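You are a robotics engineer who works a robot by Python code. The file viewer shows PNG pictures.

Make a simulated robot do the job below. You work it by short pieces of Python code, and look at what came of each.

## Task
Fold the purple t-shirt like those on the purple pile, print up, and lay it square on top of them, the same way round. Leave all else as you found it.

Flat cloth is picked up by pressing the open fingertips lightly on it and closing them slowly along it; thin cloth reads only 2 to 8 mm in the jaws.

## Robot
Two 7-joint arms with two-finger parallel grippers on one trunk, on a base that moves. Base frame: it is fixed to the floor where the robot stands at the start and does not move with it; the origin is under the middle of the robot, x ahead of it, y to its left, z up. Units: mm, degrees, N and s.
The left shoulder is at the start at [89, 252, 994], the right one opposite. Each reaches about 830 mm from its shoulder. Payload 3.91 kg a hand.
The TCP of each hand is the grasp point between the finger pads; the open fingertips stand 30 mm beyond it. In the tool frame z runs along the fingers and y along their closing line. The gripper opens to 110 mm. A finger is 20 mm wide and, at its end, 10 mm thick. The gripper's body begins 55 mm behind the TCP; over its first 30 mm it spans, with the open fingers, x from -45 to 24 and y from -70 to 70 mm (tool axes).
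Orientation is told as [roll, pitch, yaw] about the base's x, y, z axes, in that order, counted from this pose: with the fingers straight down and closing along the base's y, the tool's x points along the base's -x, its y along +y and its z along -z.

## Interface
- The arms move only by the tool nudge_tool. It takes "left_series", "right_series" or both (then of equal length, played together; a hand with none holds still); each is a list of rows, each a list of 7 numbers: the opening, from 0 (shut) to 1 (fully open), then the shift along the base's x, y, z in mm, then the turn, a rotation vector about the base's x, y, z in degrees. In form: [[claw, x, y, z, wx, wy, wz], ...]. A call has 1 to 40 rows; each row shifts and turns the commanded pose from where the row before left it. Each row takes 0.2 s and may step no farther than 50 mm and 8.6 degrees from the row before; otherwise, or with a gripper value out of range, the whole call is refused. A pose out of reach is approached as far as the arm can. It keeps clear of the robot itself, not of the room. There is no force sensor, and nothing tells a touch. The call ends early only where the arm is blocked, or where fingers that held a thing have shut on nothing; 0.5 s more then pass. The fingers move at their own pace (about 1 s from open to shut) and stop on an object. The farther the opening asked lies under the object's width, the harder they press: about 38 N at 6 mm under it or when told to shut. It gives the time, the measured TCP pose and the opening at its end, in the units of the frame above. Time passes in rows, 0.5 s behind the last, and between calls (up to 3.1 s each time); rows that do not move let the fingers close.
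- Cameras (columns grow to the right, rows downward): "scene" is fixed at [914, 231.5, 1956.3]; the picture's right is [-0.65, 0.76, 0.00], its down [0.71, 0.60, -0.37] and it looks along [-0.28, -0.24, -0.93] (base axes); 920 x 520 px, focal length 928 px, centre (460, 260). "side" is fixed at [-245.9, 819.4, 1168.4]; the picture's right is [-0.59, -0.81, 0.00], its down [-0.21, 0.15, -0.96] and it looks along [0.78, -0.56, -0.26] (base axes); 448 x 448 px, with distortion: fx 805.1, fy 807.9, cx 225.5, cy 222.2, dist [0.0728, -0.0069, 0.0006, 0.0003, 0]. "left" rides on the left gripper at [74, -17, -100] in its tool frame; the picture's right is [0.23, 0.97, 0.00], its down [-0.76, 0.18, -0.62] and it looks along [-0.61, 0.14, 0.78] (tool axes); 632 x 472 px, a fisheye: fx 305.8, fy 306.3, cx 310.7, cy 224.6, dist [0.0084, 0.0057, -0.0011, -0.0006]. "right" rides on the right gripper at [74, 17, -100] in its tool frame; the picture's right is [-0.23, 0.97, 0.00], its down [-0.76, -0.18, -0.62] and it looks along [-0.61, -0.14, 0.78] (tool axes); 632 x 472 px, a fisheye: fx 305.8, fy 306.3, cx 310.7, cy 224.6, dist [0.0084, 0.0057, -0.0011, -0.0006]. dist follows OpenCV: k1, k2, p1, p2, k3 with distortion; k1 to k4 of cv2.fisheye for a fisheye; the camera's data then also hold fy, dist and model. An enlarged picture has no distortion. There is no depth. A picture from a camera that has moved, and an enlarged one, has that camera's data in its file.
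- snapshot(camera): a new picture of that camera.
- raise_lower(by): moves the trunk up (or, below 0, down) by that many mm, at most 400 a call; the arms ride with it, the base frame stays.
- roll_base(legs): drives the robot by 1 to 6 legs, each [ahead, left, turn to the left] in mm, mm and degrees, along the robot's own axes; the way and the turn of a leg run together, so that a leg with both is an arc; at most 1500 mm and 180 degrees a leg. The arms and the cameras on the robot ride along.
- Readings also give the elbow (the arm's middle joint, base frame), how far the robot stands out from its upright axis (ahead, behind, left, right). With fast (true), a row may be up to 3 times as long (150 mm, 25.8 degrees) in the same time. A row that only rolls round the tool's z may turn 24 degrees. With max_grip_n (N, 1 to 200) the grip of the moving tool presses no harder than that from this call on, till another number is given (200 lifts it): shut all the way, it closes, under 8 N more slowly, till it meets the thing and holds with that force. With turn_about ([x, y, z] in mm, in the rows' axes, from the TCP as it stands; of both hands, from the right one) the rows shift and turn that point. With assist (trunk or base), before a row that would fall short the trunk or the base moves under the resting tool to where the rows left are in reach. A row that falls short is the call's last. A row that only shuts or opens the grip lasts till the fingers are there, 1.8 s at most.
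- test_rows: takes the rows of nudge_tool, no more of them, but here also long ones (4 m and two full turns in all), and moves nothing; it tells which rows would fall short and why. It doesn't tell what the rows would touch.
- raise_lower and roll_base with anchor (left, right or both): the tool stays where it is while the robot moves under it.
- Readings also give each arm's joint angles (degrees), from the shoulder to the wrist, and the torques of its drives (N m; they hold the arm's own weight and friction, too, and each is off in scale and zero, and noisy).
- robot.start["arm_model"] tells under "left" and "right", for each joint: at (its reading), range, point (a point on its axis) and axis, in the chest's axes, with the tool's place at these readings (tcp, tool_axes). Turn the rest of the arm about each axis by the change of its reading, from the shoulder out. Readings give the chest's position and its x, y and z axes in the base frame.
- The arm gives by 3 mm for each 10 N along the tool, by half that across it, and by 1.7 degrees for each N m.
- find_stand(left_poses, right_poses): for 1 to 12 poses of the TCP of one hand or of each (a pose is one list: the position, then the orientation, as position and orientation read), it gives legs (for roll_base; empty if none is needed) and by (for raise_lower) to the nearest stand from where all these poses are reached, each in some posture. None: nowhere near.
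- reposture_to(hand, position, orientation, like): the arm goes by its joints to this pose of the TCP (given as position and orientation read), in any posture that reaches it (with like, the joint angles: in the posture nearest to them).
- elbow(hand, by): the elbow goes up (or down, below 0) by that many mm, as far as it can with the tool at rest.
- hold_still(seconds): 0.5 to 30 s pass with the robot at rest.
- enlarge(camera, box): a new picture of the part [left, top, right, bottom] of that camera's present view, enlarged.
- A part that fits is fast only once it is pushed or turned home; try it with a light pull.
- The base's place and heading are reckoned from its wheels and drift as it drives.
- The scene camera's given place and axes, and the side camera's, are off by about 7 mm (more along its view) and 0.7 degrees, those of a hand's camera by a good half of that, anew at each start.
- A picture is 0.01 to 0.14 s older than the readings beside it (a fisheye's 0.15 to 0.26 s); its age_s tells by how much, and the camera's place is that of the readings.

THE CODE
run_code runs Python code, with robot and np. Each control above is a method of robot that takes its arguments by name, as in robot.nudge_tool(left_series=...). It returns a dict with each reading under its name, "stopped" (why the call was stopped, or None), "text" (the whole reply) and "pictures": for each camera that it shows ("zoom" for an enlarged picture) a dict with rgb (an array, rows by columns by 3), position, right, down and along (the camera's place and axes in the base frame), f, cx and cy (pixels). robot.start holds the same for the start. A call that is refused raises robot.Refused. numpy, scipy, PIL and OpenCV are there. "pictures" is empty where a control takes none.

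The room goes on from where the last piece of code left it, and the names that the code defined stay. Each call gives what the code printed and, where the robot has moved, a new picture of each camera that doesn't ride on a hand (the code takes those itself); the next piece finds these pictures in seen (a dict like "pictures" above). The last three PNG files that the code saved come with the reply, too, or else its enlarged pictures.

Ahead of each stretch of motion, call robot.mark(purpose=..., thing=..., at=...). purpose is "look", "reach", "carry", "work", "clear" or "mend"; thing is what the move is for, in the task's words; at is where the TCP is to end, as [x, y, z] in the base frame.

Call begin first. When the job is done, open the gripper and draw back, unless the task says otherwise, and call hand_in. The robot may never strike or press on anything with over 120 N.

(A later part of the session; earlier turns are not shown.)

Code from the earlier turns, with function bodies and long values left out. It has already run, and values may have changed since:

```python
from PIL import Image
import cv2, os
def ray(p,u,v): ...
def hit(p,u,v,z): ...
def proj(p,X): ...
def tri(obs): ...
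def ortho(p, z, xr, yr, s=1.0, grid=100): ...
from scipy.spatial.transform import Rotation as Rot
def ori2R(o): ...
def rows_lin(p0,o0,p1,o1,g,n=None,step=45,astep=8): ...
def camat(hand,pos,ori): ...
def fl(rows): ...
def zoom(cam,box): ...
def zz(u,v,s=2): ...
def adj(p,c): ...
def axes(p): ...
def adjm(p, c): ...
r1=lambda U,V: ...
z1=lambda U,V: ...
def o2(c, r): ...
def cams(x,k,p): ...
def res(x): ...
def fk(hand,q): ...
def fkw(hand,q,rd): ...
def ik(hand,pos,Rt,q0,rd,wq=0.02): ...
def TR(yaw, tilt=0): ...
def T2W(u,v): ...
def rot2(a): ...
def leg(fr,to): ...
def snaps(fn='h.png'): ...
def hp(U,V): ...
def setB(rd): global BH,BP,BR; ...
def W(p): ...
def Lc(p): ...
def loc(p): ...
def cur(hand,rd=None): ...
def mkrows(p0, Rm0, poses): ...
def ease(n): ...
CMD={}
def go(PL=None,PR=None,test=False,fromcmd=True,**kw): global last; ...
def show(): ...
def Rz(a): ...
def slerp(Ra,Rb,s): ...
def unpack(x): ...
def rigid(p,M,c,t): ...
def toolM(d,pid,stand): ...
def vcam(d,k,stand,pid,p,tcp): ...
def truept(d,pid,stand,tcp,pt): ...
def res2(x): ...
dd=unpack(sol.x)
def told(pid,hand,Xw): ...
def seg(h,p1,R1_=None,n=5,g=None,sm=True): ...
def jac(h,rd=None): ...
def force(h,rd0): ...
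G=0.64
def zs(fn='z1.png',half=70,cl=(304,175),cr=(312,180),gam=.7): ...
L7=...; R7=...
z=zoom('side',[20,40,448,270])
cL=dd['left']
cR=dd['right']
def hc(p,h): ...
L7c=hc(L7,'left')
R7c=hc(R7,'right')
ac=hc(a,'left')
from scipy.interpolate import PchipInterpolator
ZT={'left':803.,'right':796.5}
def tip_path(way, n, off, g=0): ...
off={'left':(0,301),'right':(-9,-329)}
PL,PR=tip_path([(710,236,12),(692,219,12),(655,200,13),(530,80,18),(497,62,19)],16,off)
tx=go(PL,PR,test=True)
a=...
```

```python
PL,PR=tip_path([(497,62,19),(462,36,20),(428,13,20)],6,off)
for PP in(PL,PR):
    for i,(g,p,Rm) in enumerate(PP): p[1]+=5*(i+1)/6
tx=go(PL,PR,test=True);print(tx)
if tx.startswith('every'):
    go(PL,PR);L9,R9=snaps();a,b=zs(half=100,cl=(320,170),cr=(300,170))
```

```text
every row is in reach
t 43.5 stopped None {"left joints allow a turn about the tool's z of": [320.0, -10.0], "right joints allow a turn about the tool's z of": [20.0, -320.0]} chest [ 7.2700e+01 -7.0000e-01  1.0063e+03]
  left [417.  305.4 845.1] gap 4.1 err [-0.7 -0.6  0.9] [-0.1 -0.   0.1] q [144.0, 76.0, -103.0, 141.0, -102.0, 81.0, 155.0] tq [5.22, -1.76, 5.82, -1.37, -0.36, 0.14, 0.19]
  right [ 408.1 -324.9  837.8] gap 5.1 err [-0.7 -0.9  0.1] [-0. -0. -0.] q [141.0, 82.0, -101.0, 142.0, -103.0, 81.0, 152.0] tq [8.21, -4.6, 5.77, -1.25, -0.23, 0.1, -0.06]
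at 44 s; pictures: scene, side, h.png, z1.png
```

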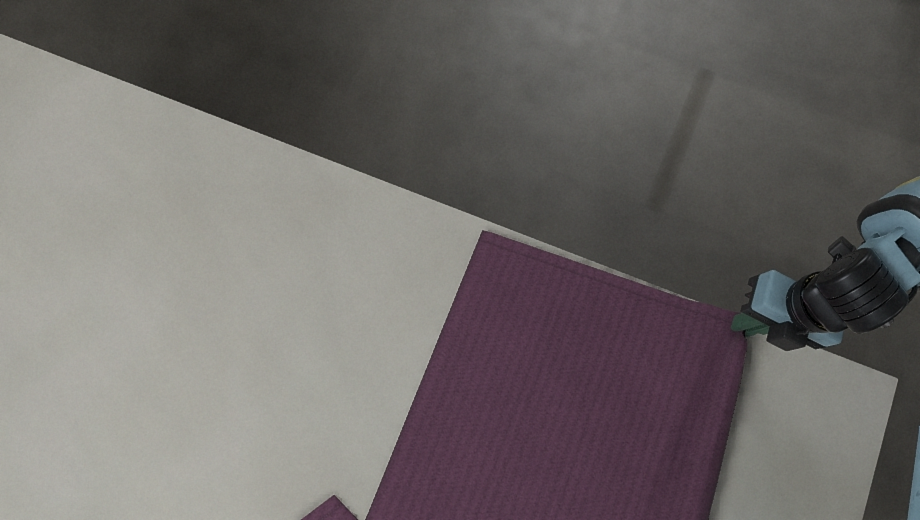

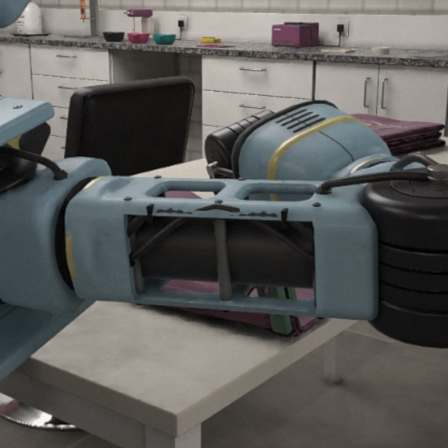

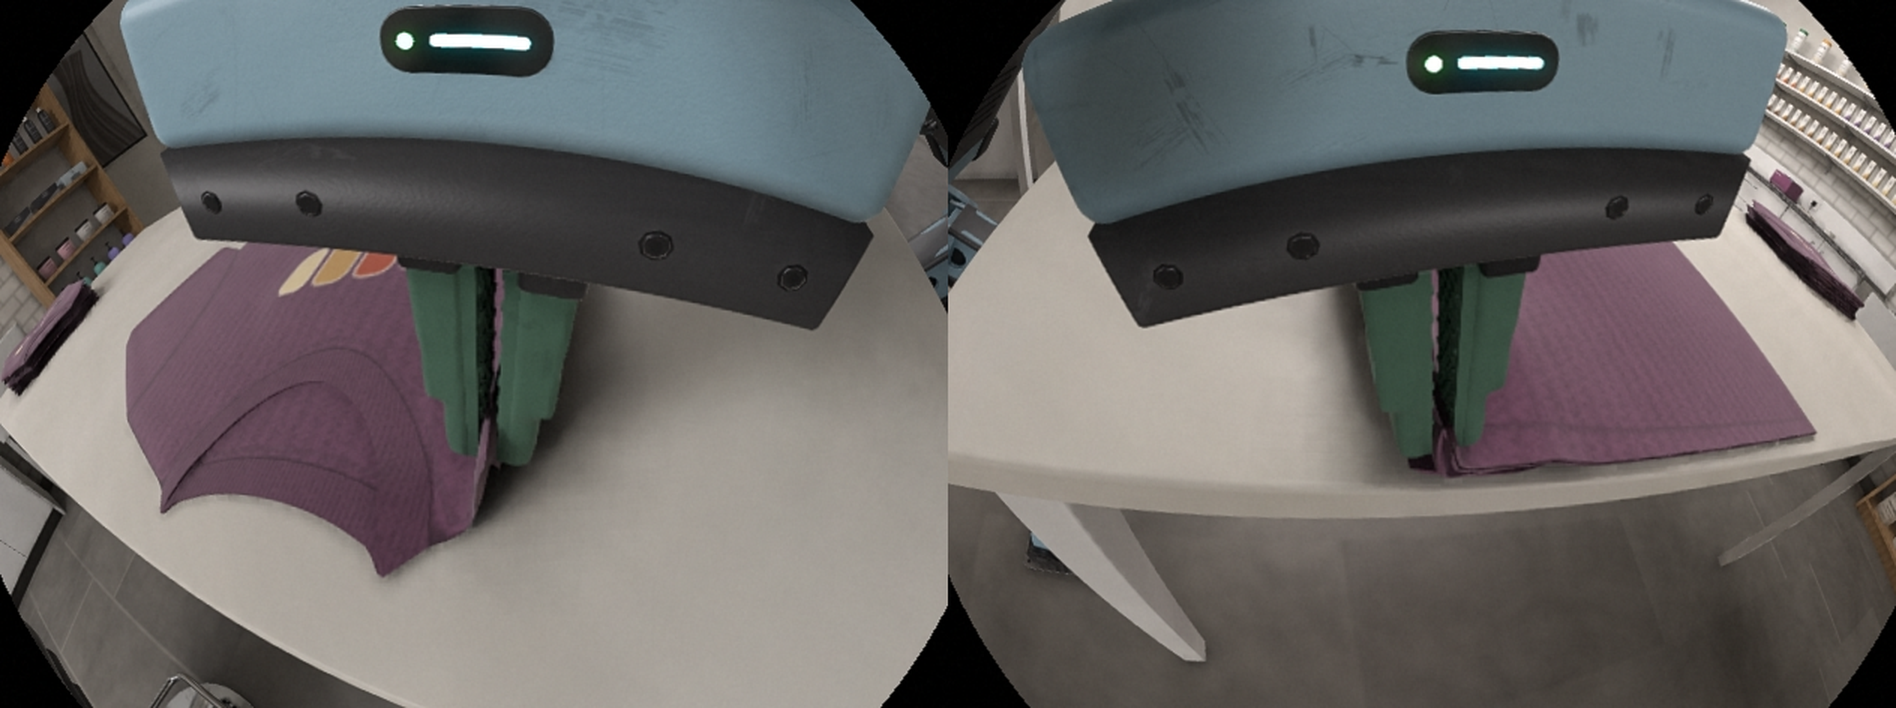

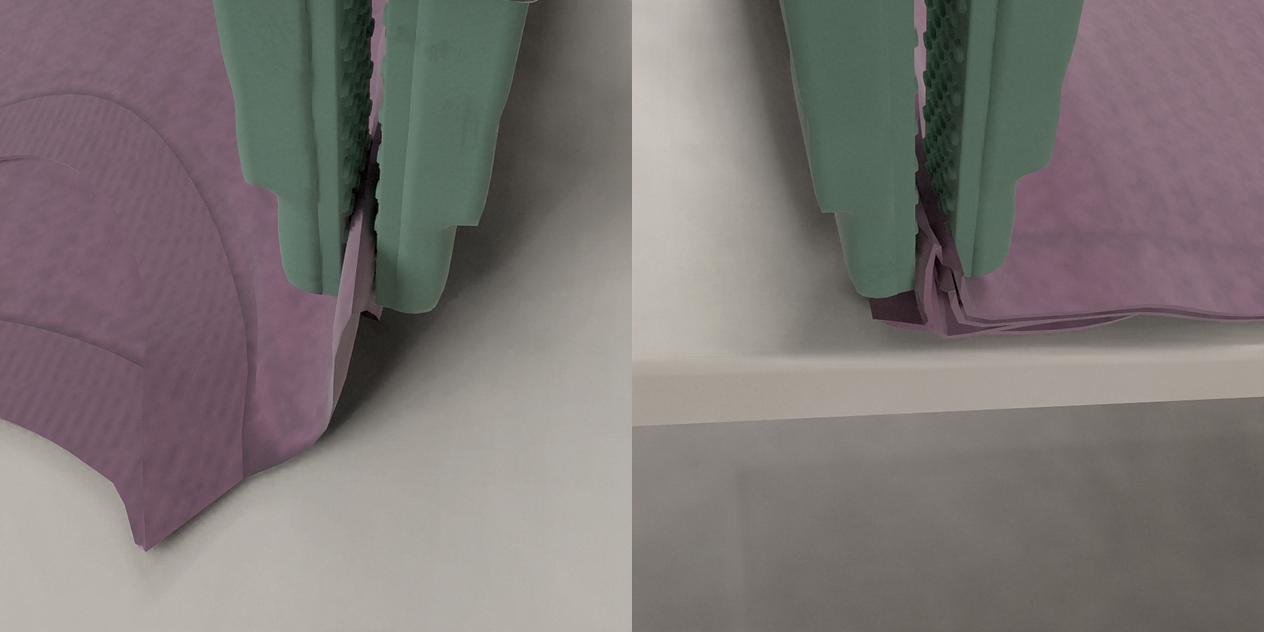

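```python
def curve(h,way,n,lin=0.5):
    # way: list of (pos,R,g) after the commanded pose; smooth path through them
    p0,Rm0=CMD[h];Ps=np.array([p0]+[w[0] for w in way],float)
    rv=np.array([np.zeros(3)]+[Rot.from_matrix(w[1]@Rm0.T).as_rotvec() for w in way]);gs=[way[0][2]]+[w[2] for w in way]
    s=np.r_[0,np.cumsum(np.linalg.norm(np.diff(Ps,axis=0),axis=1)+1e-6)];s/=s[-1]
    t=np.arange(1,n+1)/n;ss=lin*t+(1-lin)*t*t*(3-2*t)
    f=PchipInterpolator(s,np.c_[Ps,rv,gs])(ss)
    return [(float(np.clip(r[6],0,1)),r[:3],Rot.from_rotvec(r[3:6]).as_matrix()@Rm0) for r in f]
robot.mark(purpose='clear',thing='purple t-shirt',at=W([430,305,905]).tolist())
P1={}
for h,yaw in(('left',-90),('right',90)):
    p0,Rm0=CMD[h]
    P1[h]=[(0.3,p0,Rm0)]+curve(h,[(p0+[-4,0,35],TR(yaw,18),.35),(p0+[10,0,65],TR(yaw,15),.45)],4,lin=.8)
tx=go(P1['left'],P1['right'],test=True);print(tx)
if tx.startswith('every'):
    go(P1['left'],P1['right'])
    robot.mark(purpose='reach',thing='purple t-shirt',at=W([675,302,831]).tolist())
    go(seg('left',[670,303,915],TR(-90),n=9,g=G),seg('right',[662,-321,910],TR(90),n=9,g=G))
    L10,R10=snaps()
    def oo(Lp,Rp,xr,z=(805,799),fn='o.png',s=1.6,yl=(50,420),yr=(-420,-50)):
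        Image.fromarray(np.hstack([ortho(hc(Lp,'left'),z[0],xr,yl,s,50),ortho(hc(Rp,'right'),z[1],xr,yr,s,50)])).save(fn)
    oo(L10,R10,(350,950))
```

```text
every row is in reach
t 45.6 stopped None {"left joints allow a turn about the tool's z of": [320.0, -20.0], "right joints allow a turn about the tool's z of": [20.0, -320.0]} chest [ 7.300e+01 -8.000e-01  1.005e+03]
  left [427.6 305.2 910.4] gap 50.0 err [-0.2 -0.8  1.2] [-0.1  0.   0. ] q [150.0, 72.0, -96.0, 133.0, -86.0, 90.0, 151.0] tq [5.83, -2.0, 5.77, -1.76, -0.37, -0.14, 0.27]
  right [ 418.7 -324.7  903.4] gap 49.0 err [-0.  -0.7  0.7] [-0.1  0.1 -0. ] q [152.0, 76.0, -99.0, 134.0, -86.0, 90.0, 148.0] tq [9.26, -6.7, 6.42, -1.76, -0.3, -0.26, -0.04]
t 47.9 stopped None {"left joints allow a turn about the tool's z of": [280.0, -60.0], "right joints allow a turn about the tool's z of": [60.0, -280.0]} chest [ 7.2900e+01 -9.0000e-01  1.0048e+03]
  left [669.8 302.1 915.9] gap 70.0 err [-0.2 -0.9  0.9] [-0.1 -0.1 -0.2] q [140.0, 31.0, -97.0, 56.0, -80.0, 97.0, 114.0] tq [14.2, -0.49, 5.62, -1.01, -0.17, -0.02, 0.29]
  right [ 661.2 -321.5  910.5] gap 70.0 err [-0.8 -0.5  0.5] [ 0.  -0.   0.2] q [141.0, 35.0, -99.0, 60.0, -79.0, 96.0, 114.0] tq [20.66, -1.75, 5.92, -1.35, -0.04, -0.26, 0.02]
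at 48 s; pictures: scene, side, h.png, o.png
```

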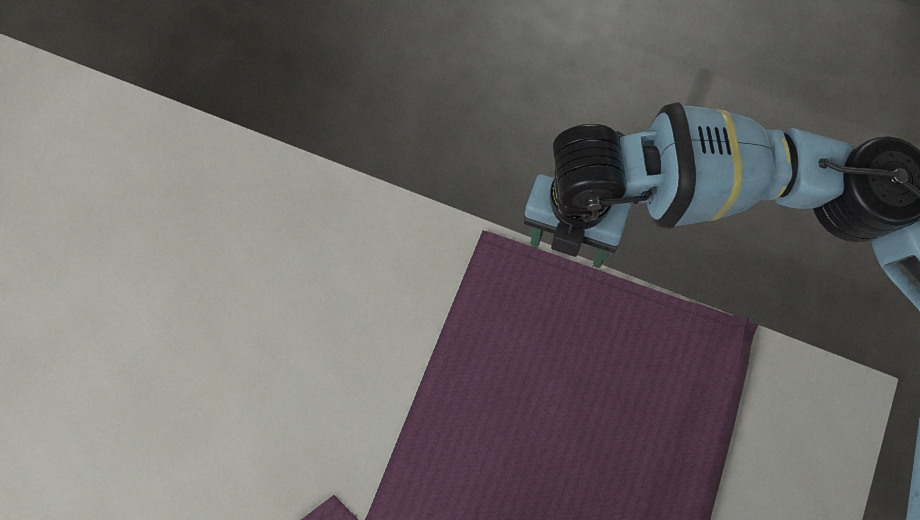

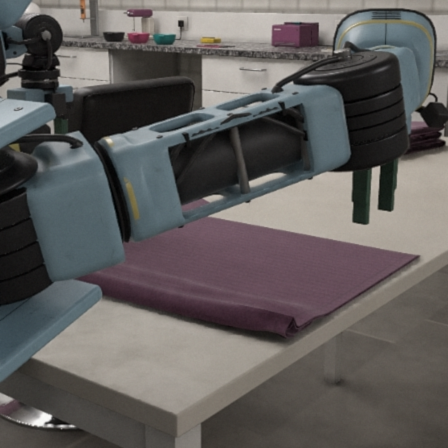

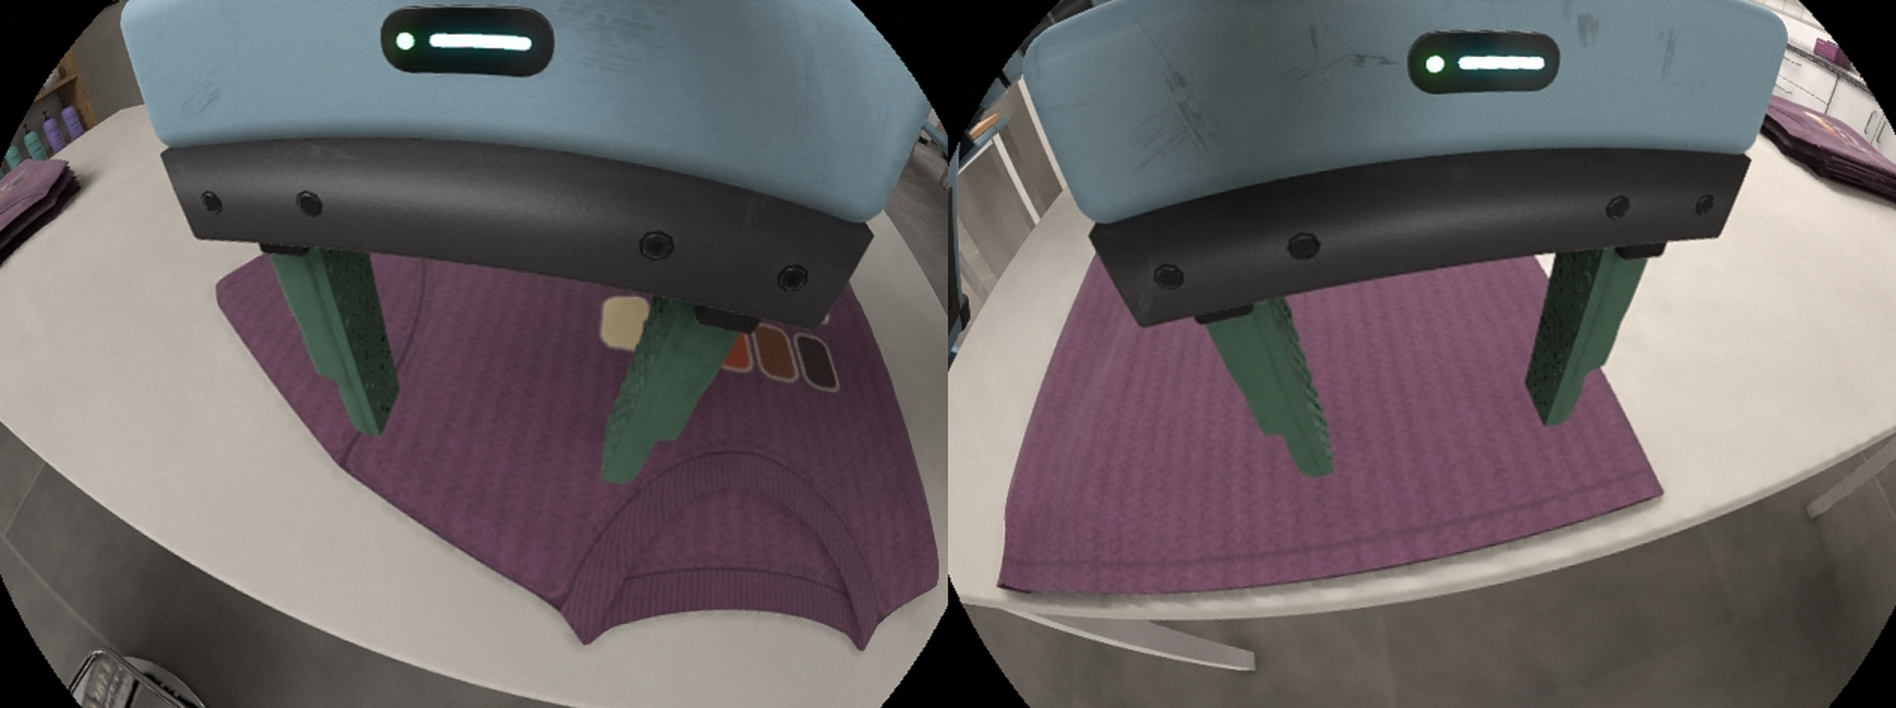

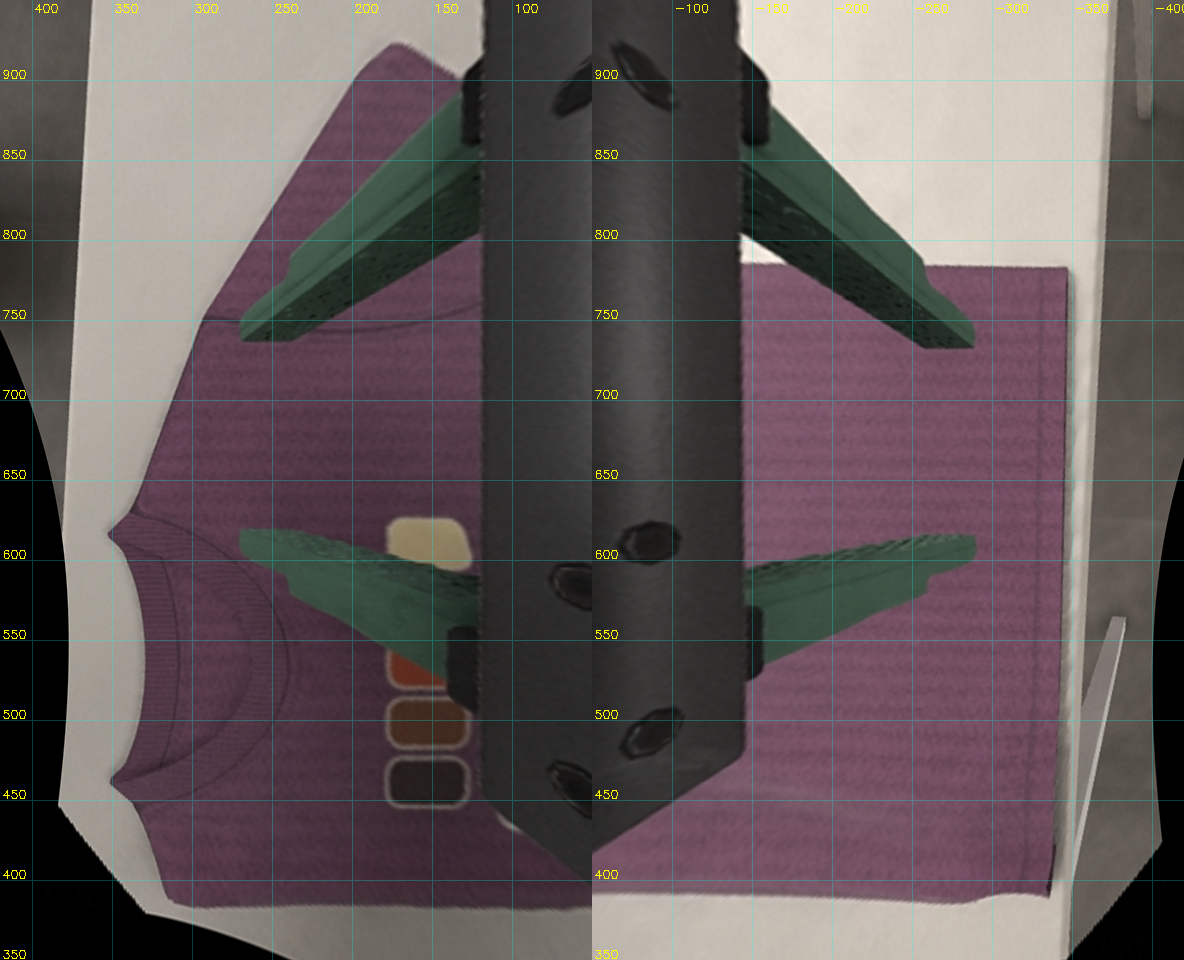

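```python
go(seg('left',[678,296,831],n=7,g=G),seg('right',[675,-326,825],n=7,g=G))
el=cur('left')[0][2]-831;er=cur('right')[0][2]-825;print(el,er)
L11,R11=snaps('h0.png')
if 2.5<el<8 and 2.0<er<8:
    gs=list(np.linspace(G,0,9)[1:])+[0]
    go([(g,*CMD['left']) for g in gs],[(g,*CMD['right']) for g in gs])
    L12,R12=snaps();_=zs()
```

```text
t 49.5 stopped None {"left joints allow a turn about the tool's z of": [280.0, -60.0], "right joints allow a turn about the tool's z of": [60.0, -280.0]} chest [ 7.1800e+01 -8.0000e-01  1.0051e+03]
  left [676.9 295.9 836.7] gap 69.7 err [-1.1 -0.1  5.7] [-0.1 -0.2 -0.1] q [133.0, 31.0, -98.0, 57.0, -83.0, 89.0, 115.0] tq [11.03, -0.36, 4.47, -1.06, 0.06, 0.24, 0.21]
  right [ 673.8 -326.9  829.2] gap 70.0 err [-1.2 -0.9  4.2] [ 0.1 -0.2  0.2] q [133.0, 35.0, -100.0, 58.0, -82.0, 88.0, 112.0] tq [17.27, -1.32, 5.07, -1.76, -0.08, -0.01, -0.07]
5.7000000000000455 4.2000000000000455
t 53.5 stopped None {"left joints allow a turn about the tool's z of": [280.0, -60.0], "right joints allow a turn about the tool's z of": [60.0, -280.0]} chest [ 7.1800e+01 -8.0000e-01  1.0049e+03]
  left [677.1 295.  836.5] gap 4.8 err [-0.9 -1.   5.5] [-0.1 -0.3  0. ] q [133.0, 31.0, -98.0, 57.0, -83.0, 90.0, 115.0] tq [11.59, 0.16, 4.27, -1.0, -0.27, -0.13, 0.25]
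  right [ 674.1 -326.6  829.1] gap 5.1 err [-0.9 -0.6  4.1] [0.1 0.  0.1] q [133.0, 34.0, -100.0, 57.0, -82.0, 88.0, 112.0] tq [16.8, 0.3, 4.66, -1.15, -0.27, -0.19, -0.02]
at 54 s; pictures: scene, side, h0.png, h.png, z1.png
```

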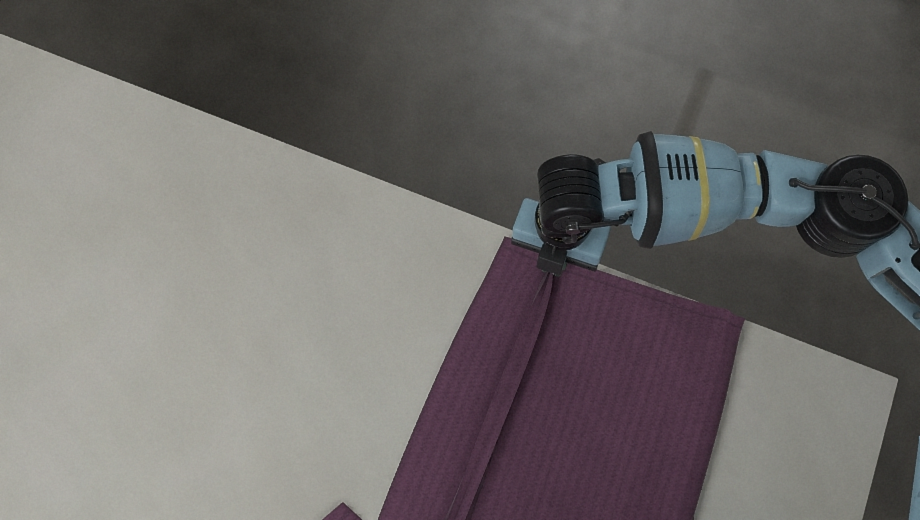

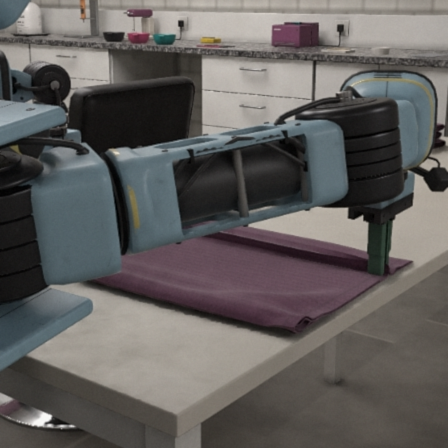

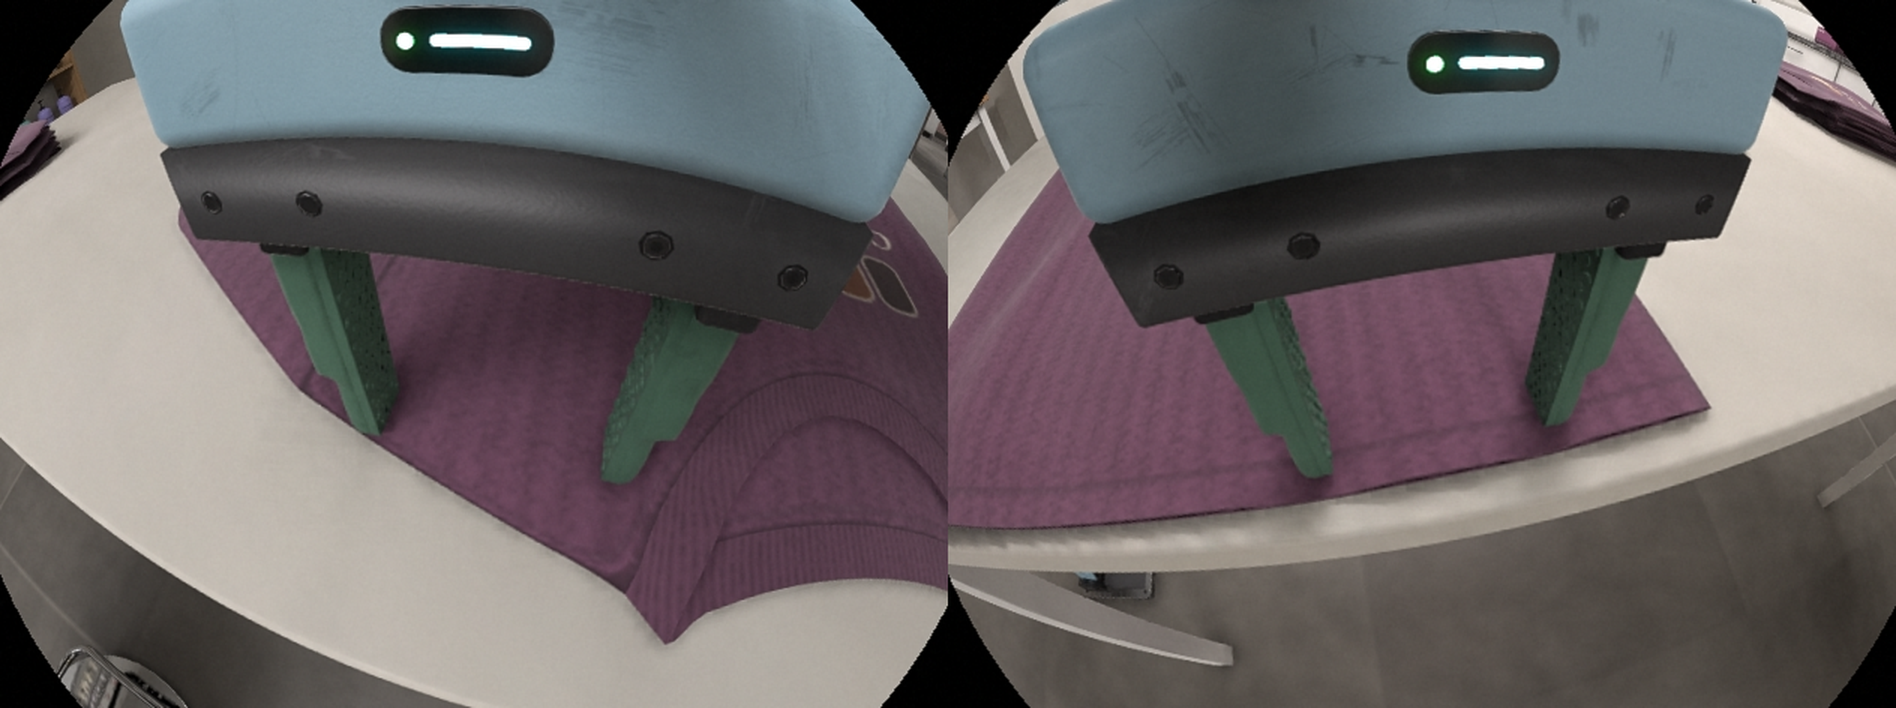

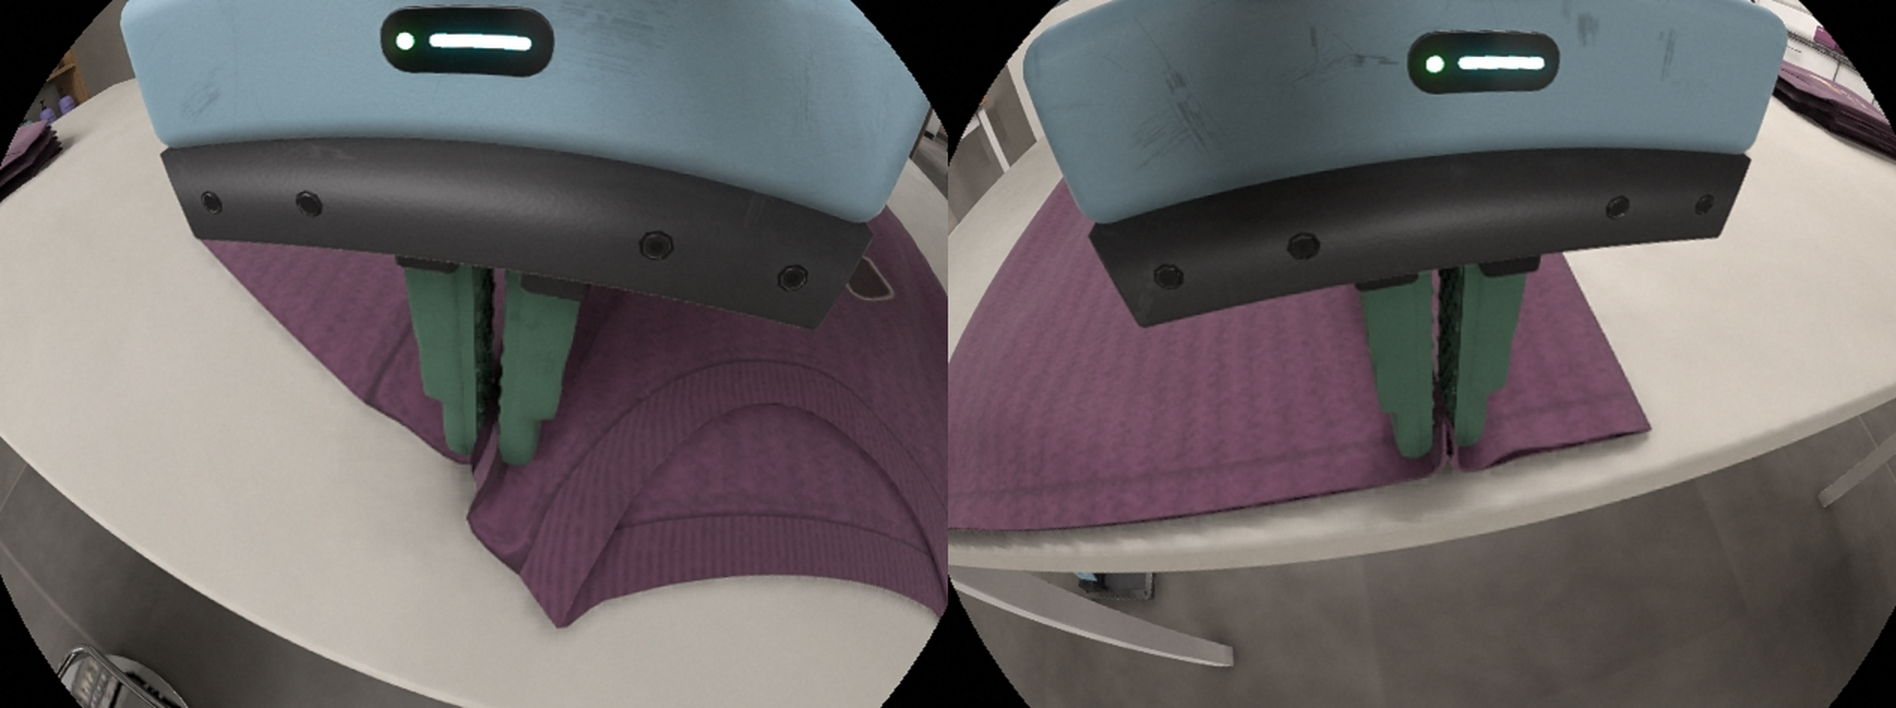

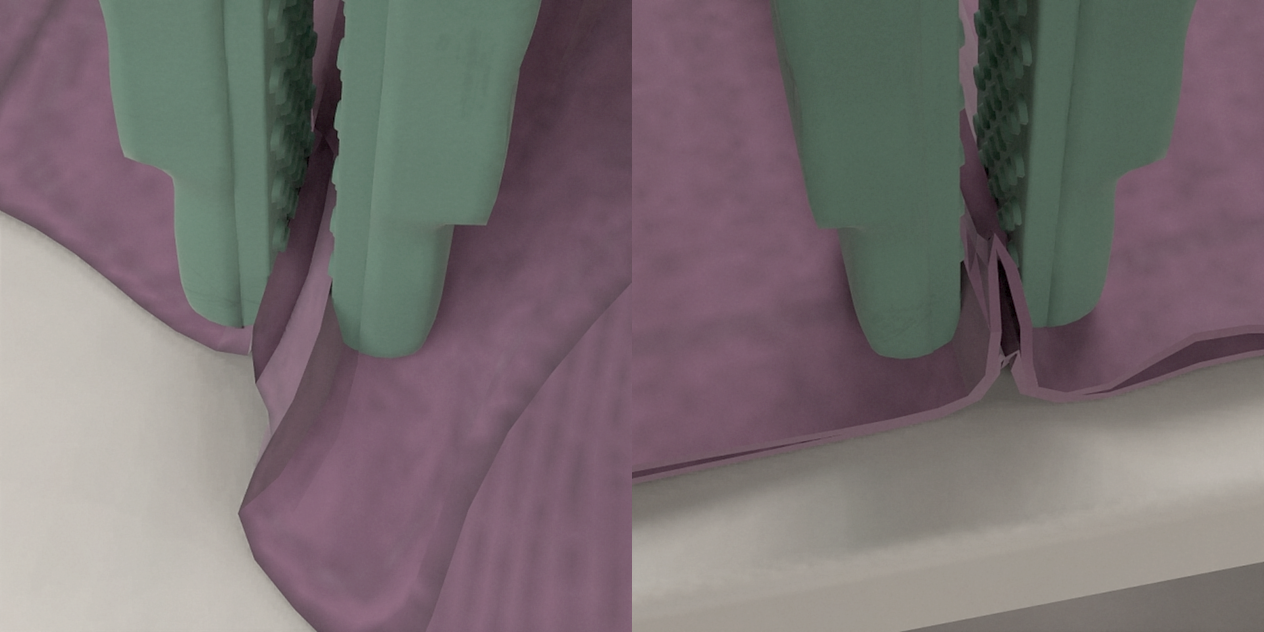

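```python
a=zoom('right',[275,145,335,205]);b=zoom('side',[350,225,425,300])
im=np.hstack([cv2.resize(a['rgb'][::-1,::-1],(900,900),interpolation=cv2.INTER_CUBIC),cv2.resize(b['rgb'],(900,900),interpolation=cv2.INTER_CUBIC)])
Image.fromarray((255*(im/255.)**.5).astype(np.uint8)).save('z1.png')
```

```text
at 54 s; pictures: z1.png
```

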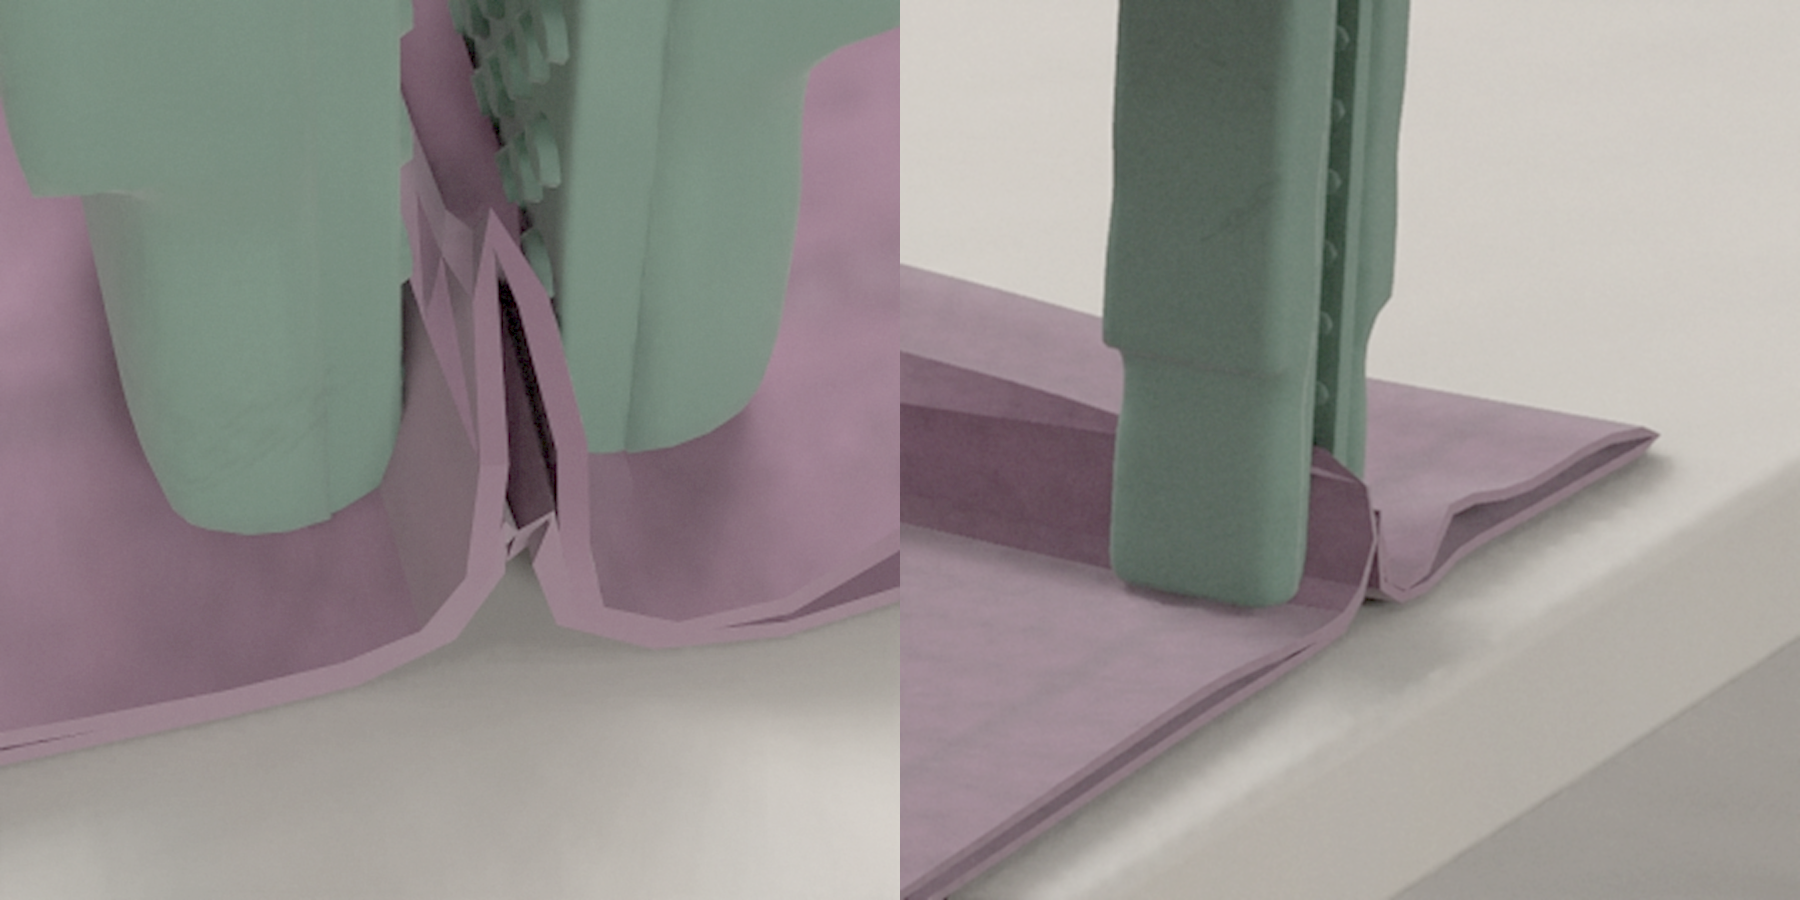

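```python
robot.mark(purpose='work',thing='purple t-shirt',at=W([665,298,845]).tolist())
off={'left':(0,298),'right':(-3,-328)}
PL,PR=tip_path([(678,-1,0),(670,25,0),(620,90,0)],6,off)
go(PL,PR);L13,R13=snaps();a,b=zs(half=100,cl=(300,170),cr=(315,170))
```

```text
t 55.2 stopped None {"left joints allow a turn about the tool's z of": [290.0, -50.0], "right joints allow a turn about the tool's z of": [50.0, -290.0]} chest [ 7.310e+01 -7.000e-01  1.005e+03]
  left [619.4 297.5 924.5] gap 4.8 err [-0.6 -0.5  1.5] [ 0.  -0.1 -0. ] q [143.0, 40.0, -97.0, 74.0, -79.0, 97.0, 124.0] tq [12.55, -1.03, 6.46, -1.68, -0.11, 0.22, 0.2]
  right [ 616.7 -329.1  917. ] gap 5.1 err [-0.3 -1.1  0.5] [0.  0.1 0. ] q [144.0, 44.0, -99.0, 75.0, -79.0, 96.0, 121.0] tq [18.52, -3.7, 6.95, -2.01, 0.06, 0.18, -0.06]
at 56 s; pictures: scene, side, h.png, z1.png
```

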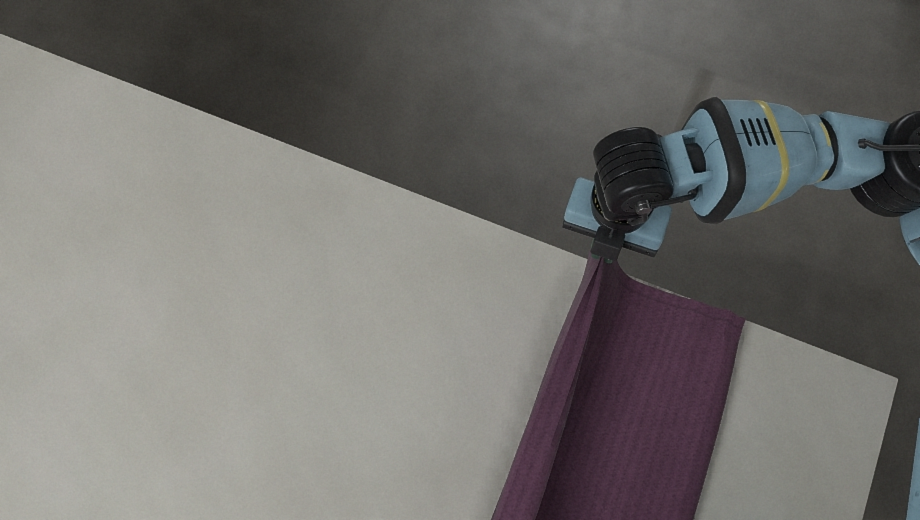

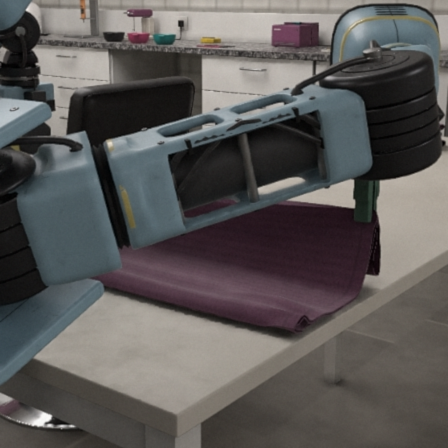

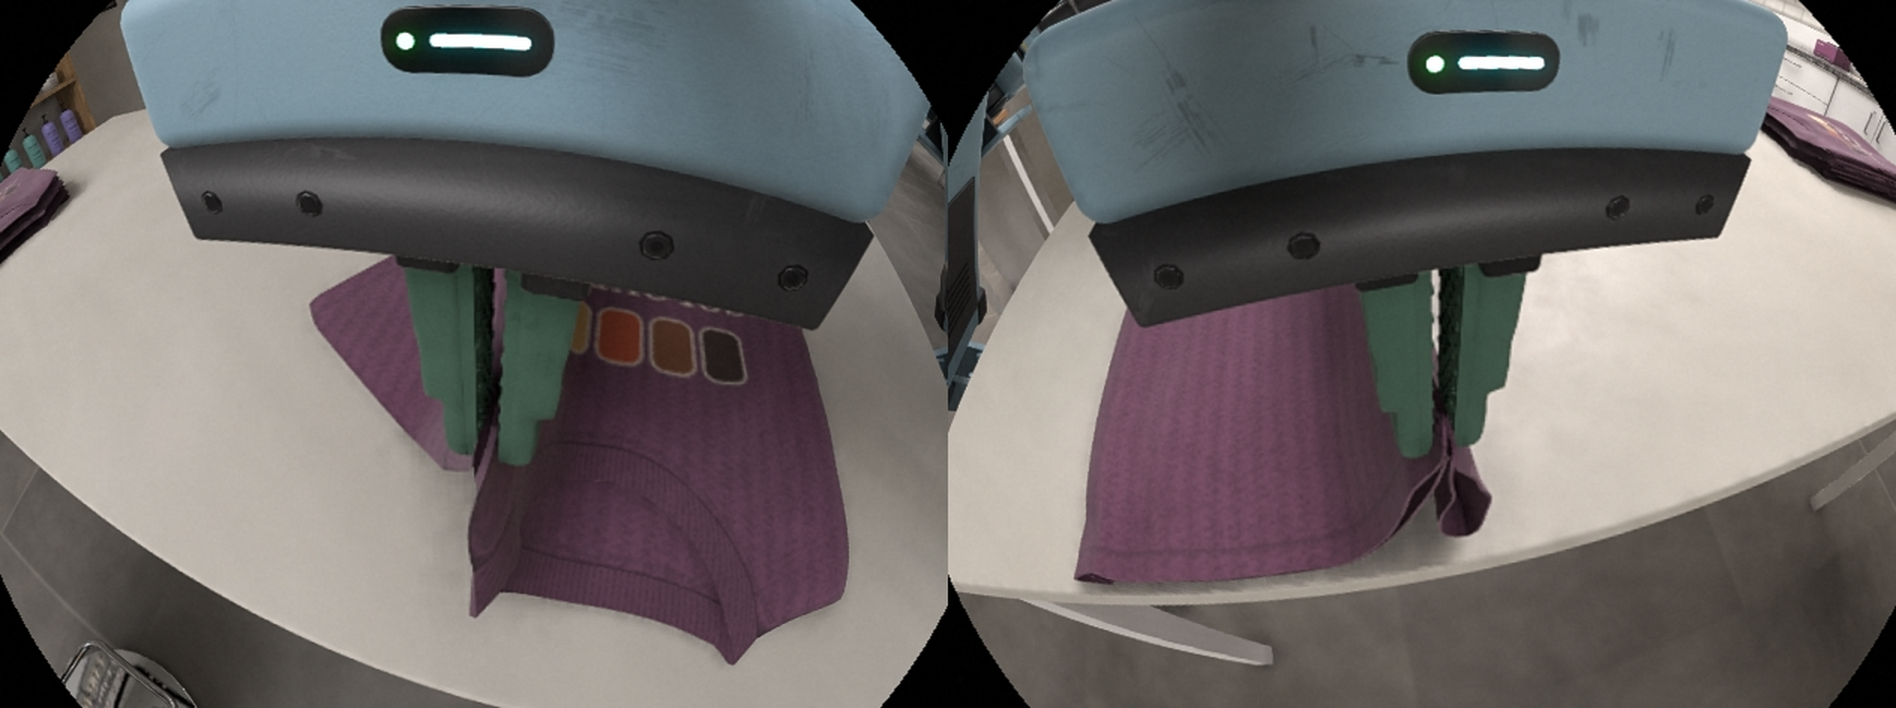

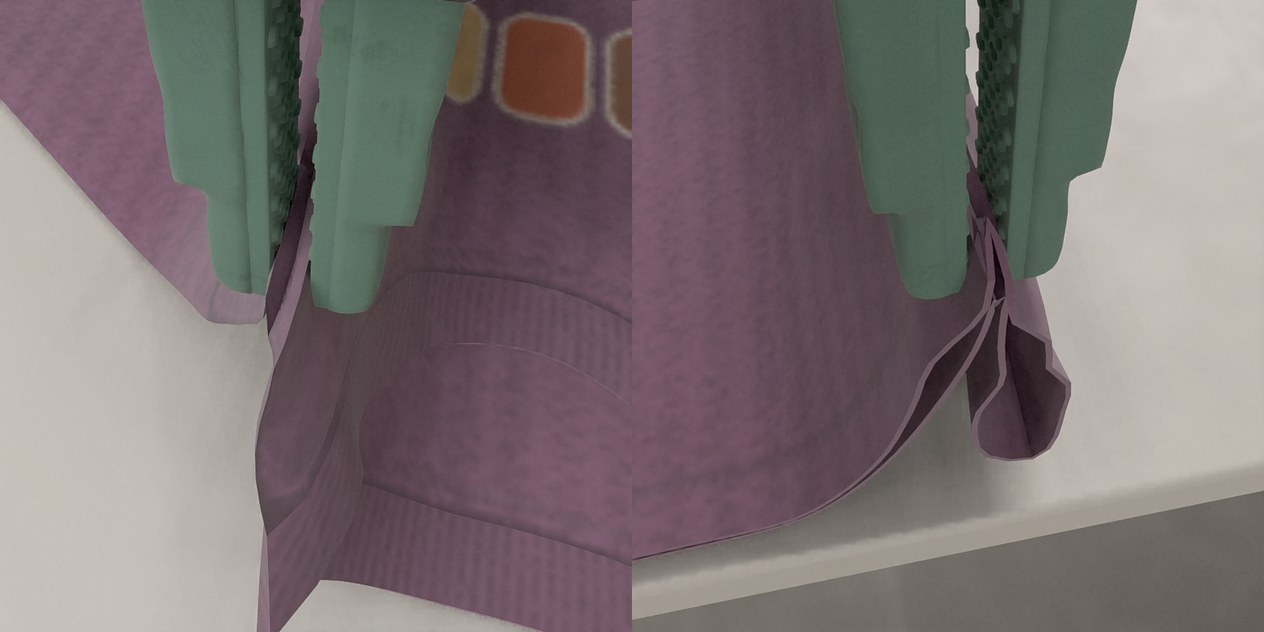

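```python
PL,PR=tip_path([(620,90,0),(535,175,2),(470,248,4)],9,off)
tx=go(PL,PR,test=True);print(tx)
if tx.startswith('every'):
    go(PL,PR);L14,R14=snaps();a,b=zs(half=100,cl=(300,150),cr=(315,150))
    z=zoom('side',[0,30,448,400]);Image.fromarray((255*(z['rgb']/255.)**.6).astype(np.uint8)).resize((1100,1100),Image.LANCZOS).save('z2.png')
```

```text
every row is in reach
t 58.3 stopped None {"left joints allow a turn about the tool's z of": [310.0, -30.0], "right joints allow a turn about the tool's z of": [30.0, -310.0]} chest [ 7.2800e+01 -6.0000e-01  1.0061e+03]
  left [ 467.5  297.6 1082.2] gap 4.8 err [-0.4 -0.4  1.3] [-0.2  0.1 -0.2] q [162.0, 53.0, -88.0, 99.0, -65.0, 113.0, 141.0] tq [8.43, -2.99, 5.79, -2.69, -0.21, 0.18, 0.21]
  right [ 464.4 -328.6 1075.5] gap 5.1 err [-0.5 -0.6  1.1] [-0.  -0.   0.1] q [163.0, 57.0, -90.0, 100.0, -66.0, 113.0, 138.0] tq [12.33, -8.09, 6.35, -3.47, -0.06, 0.12, 0.03]
at 60 s; pictures: scene, side, h.png, z1.png, z2.png
```

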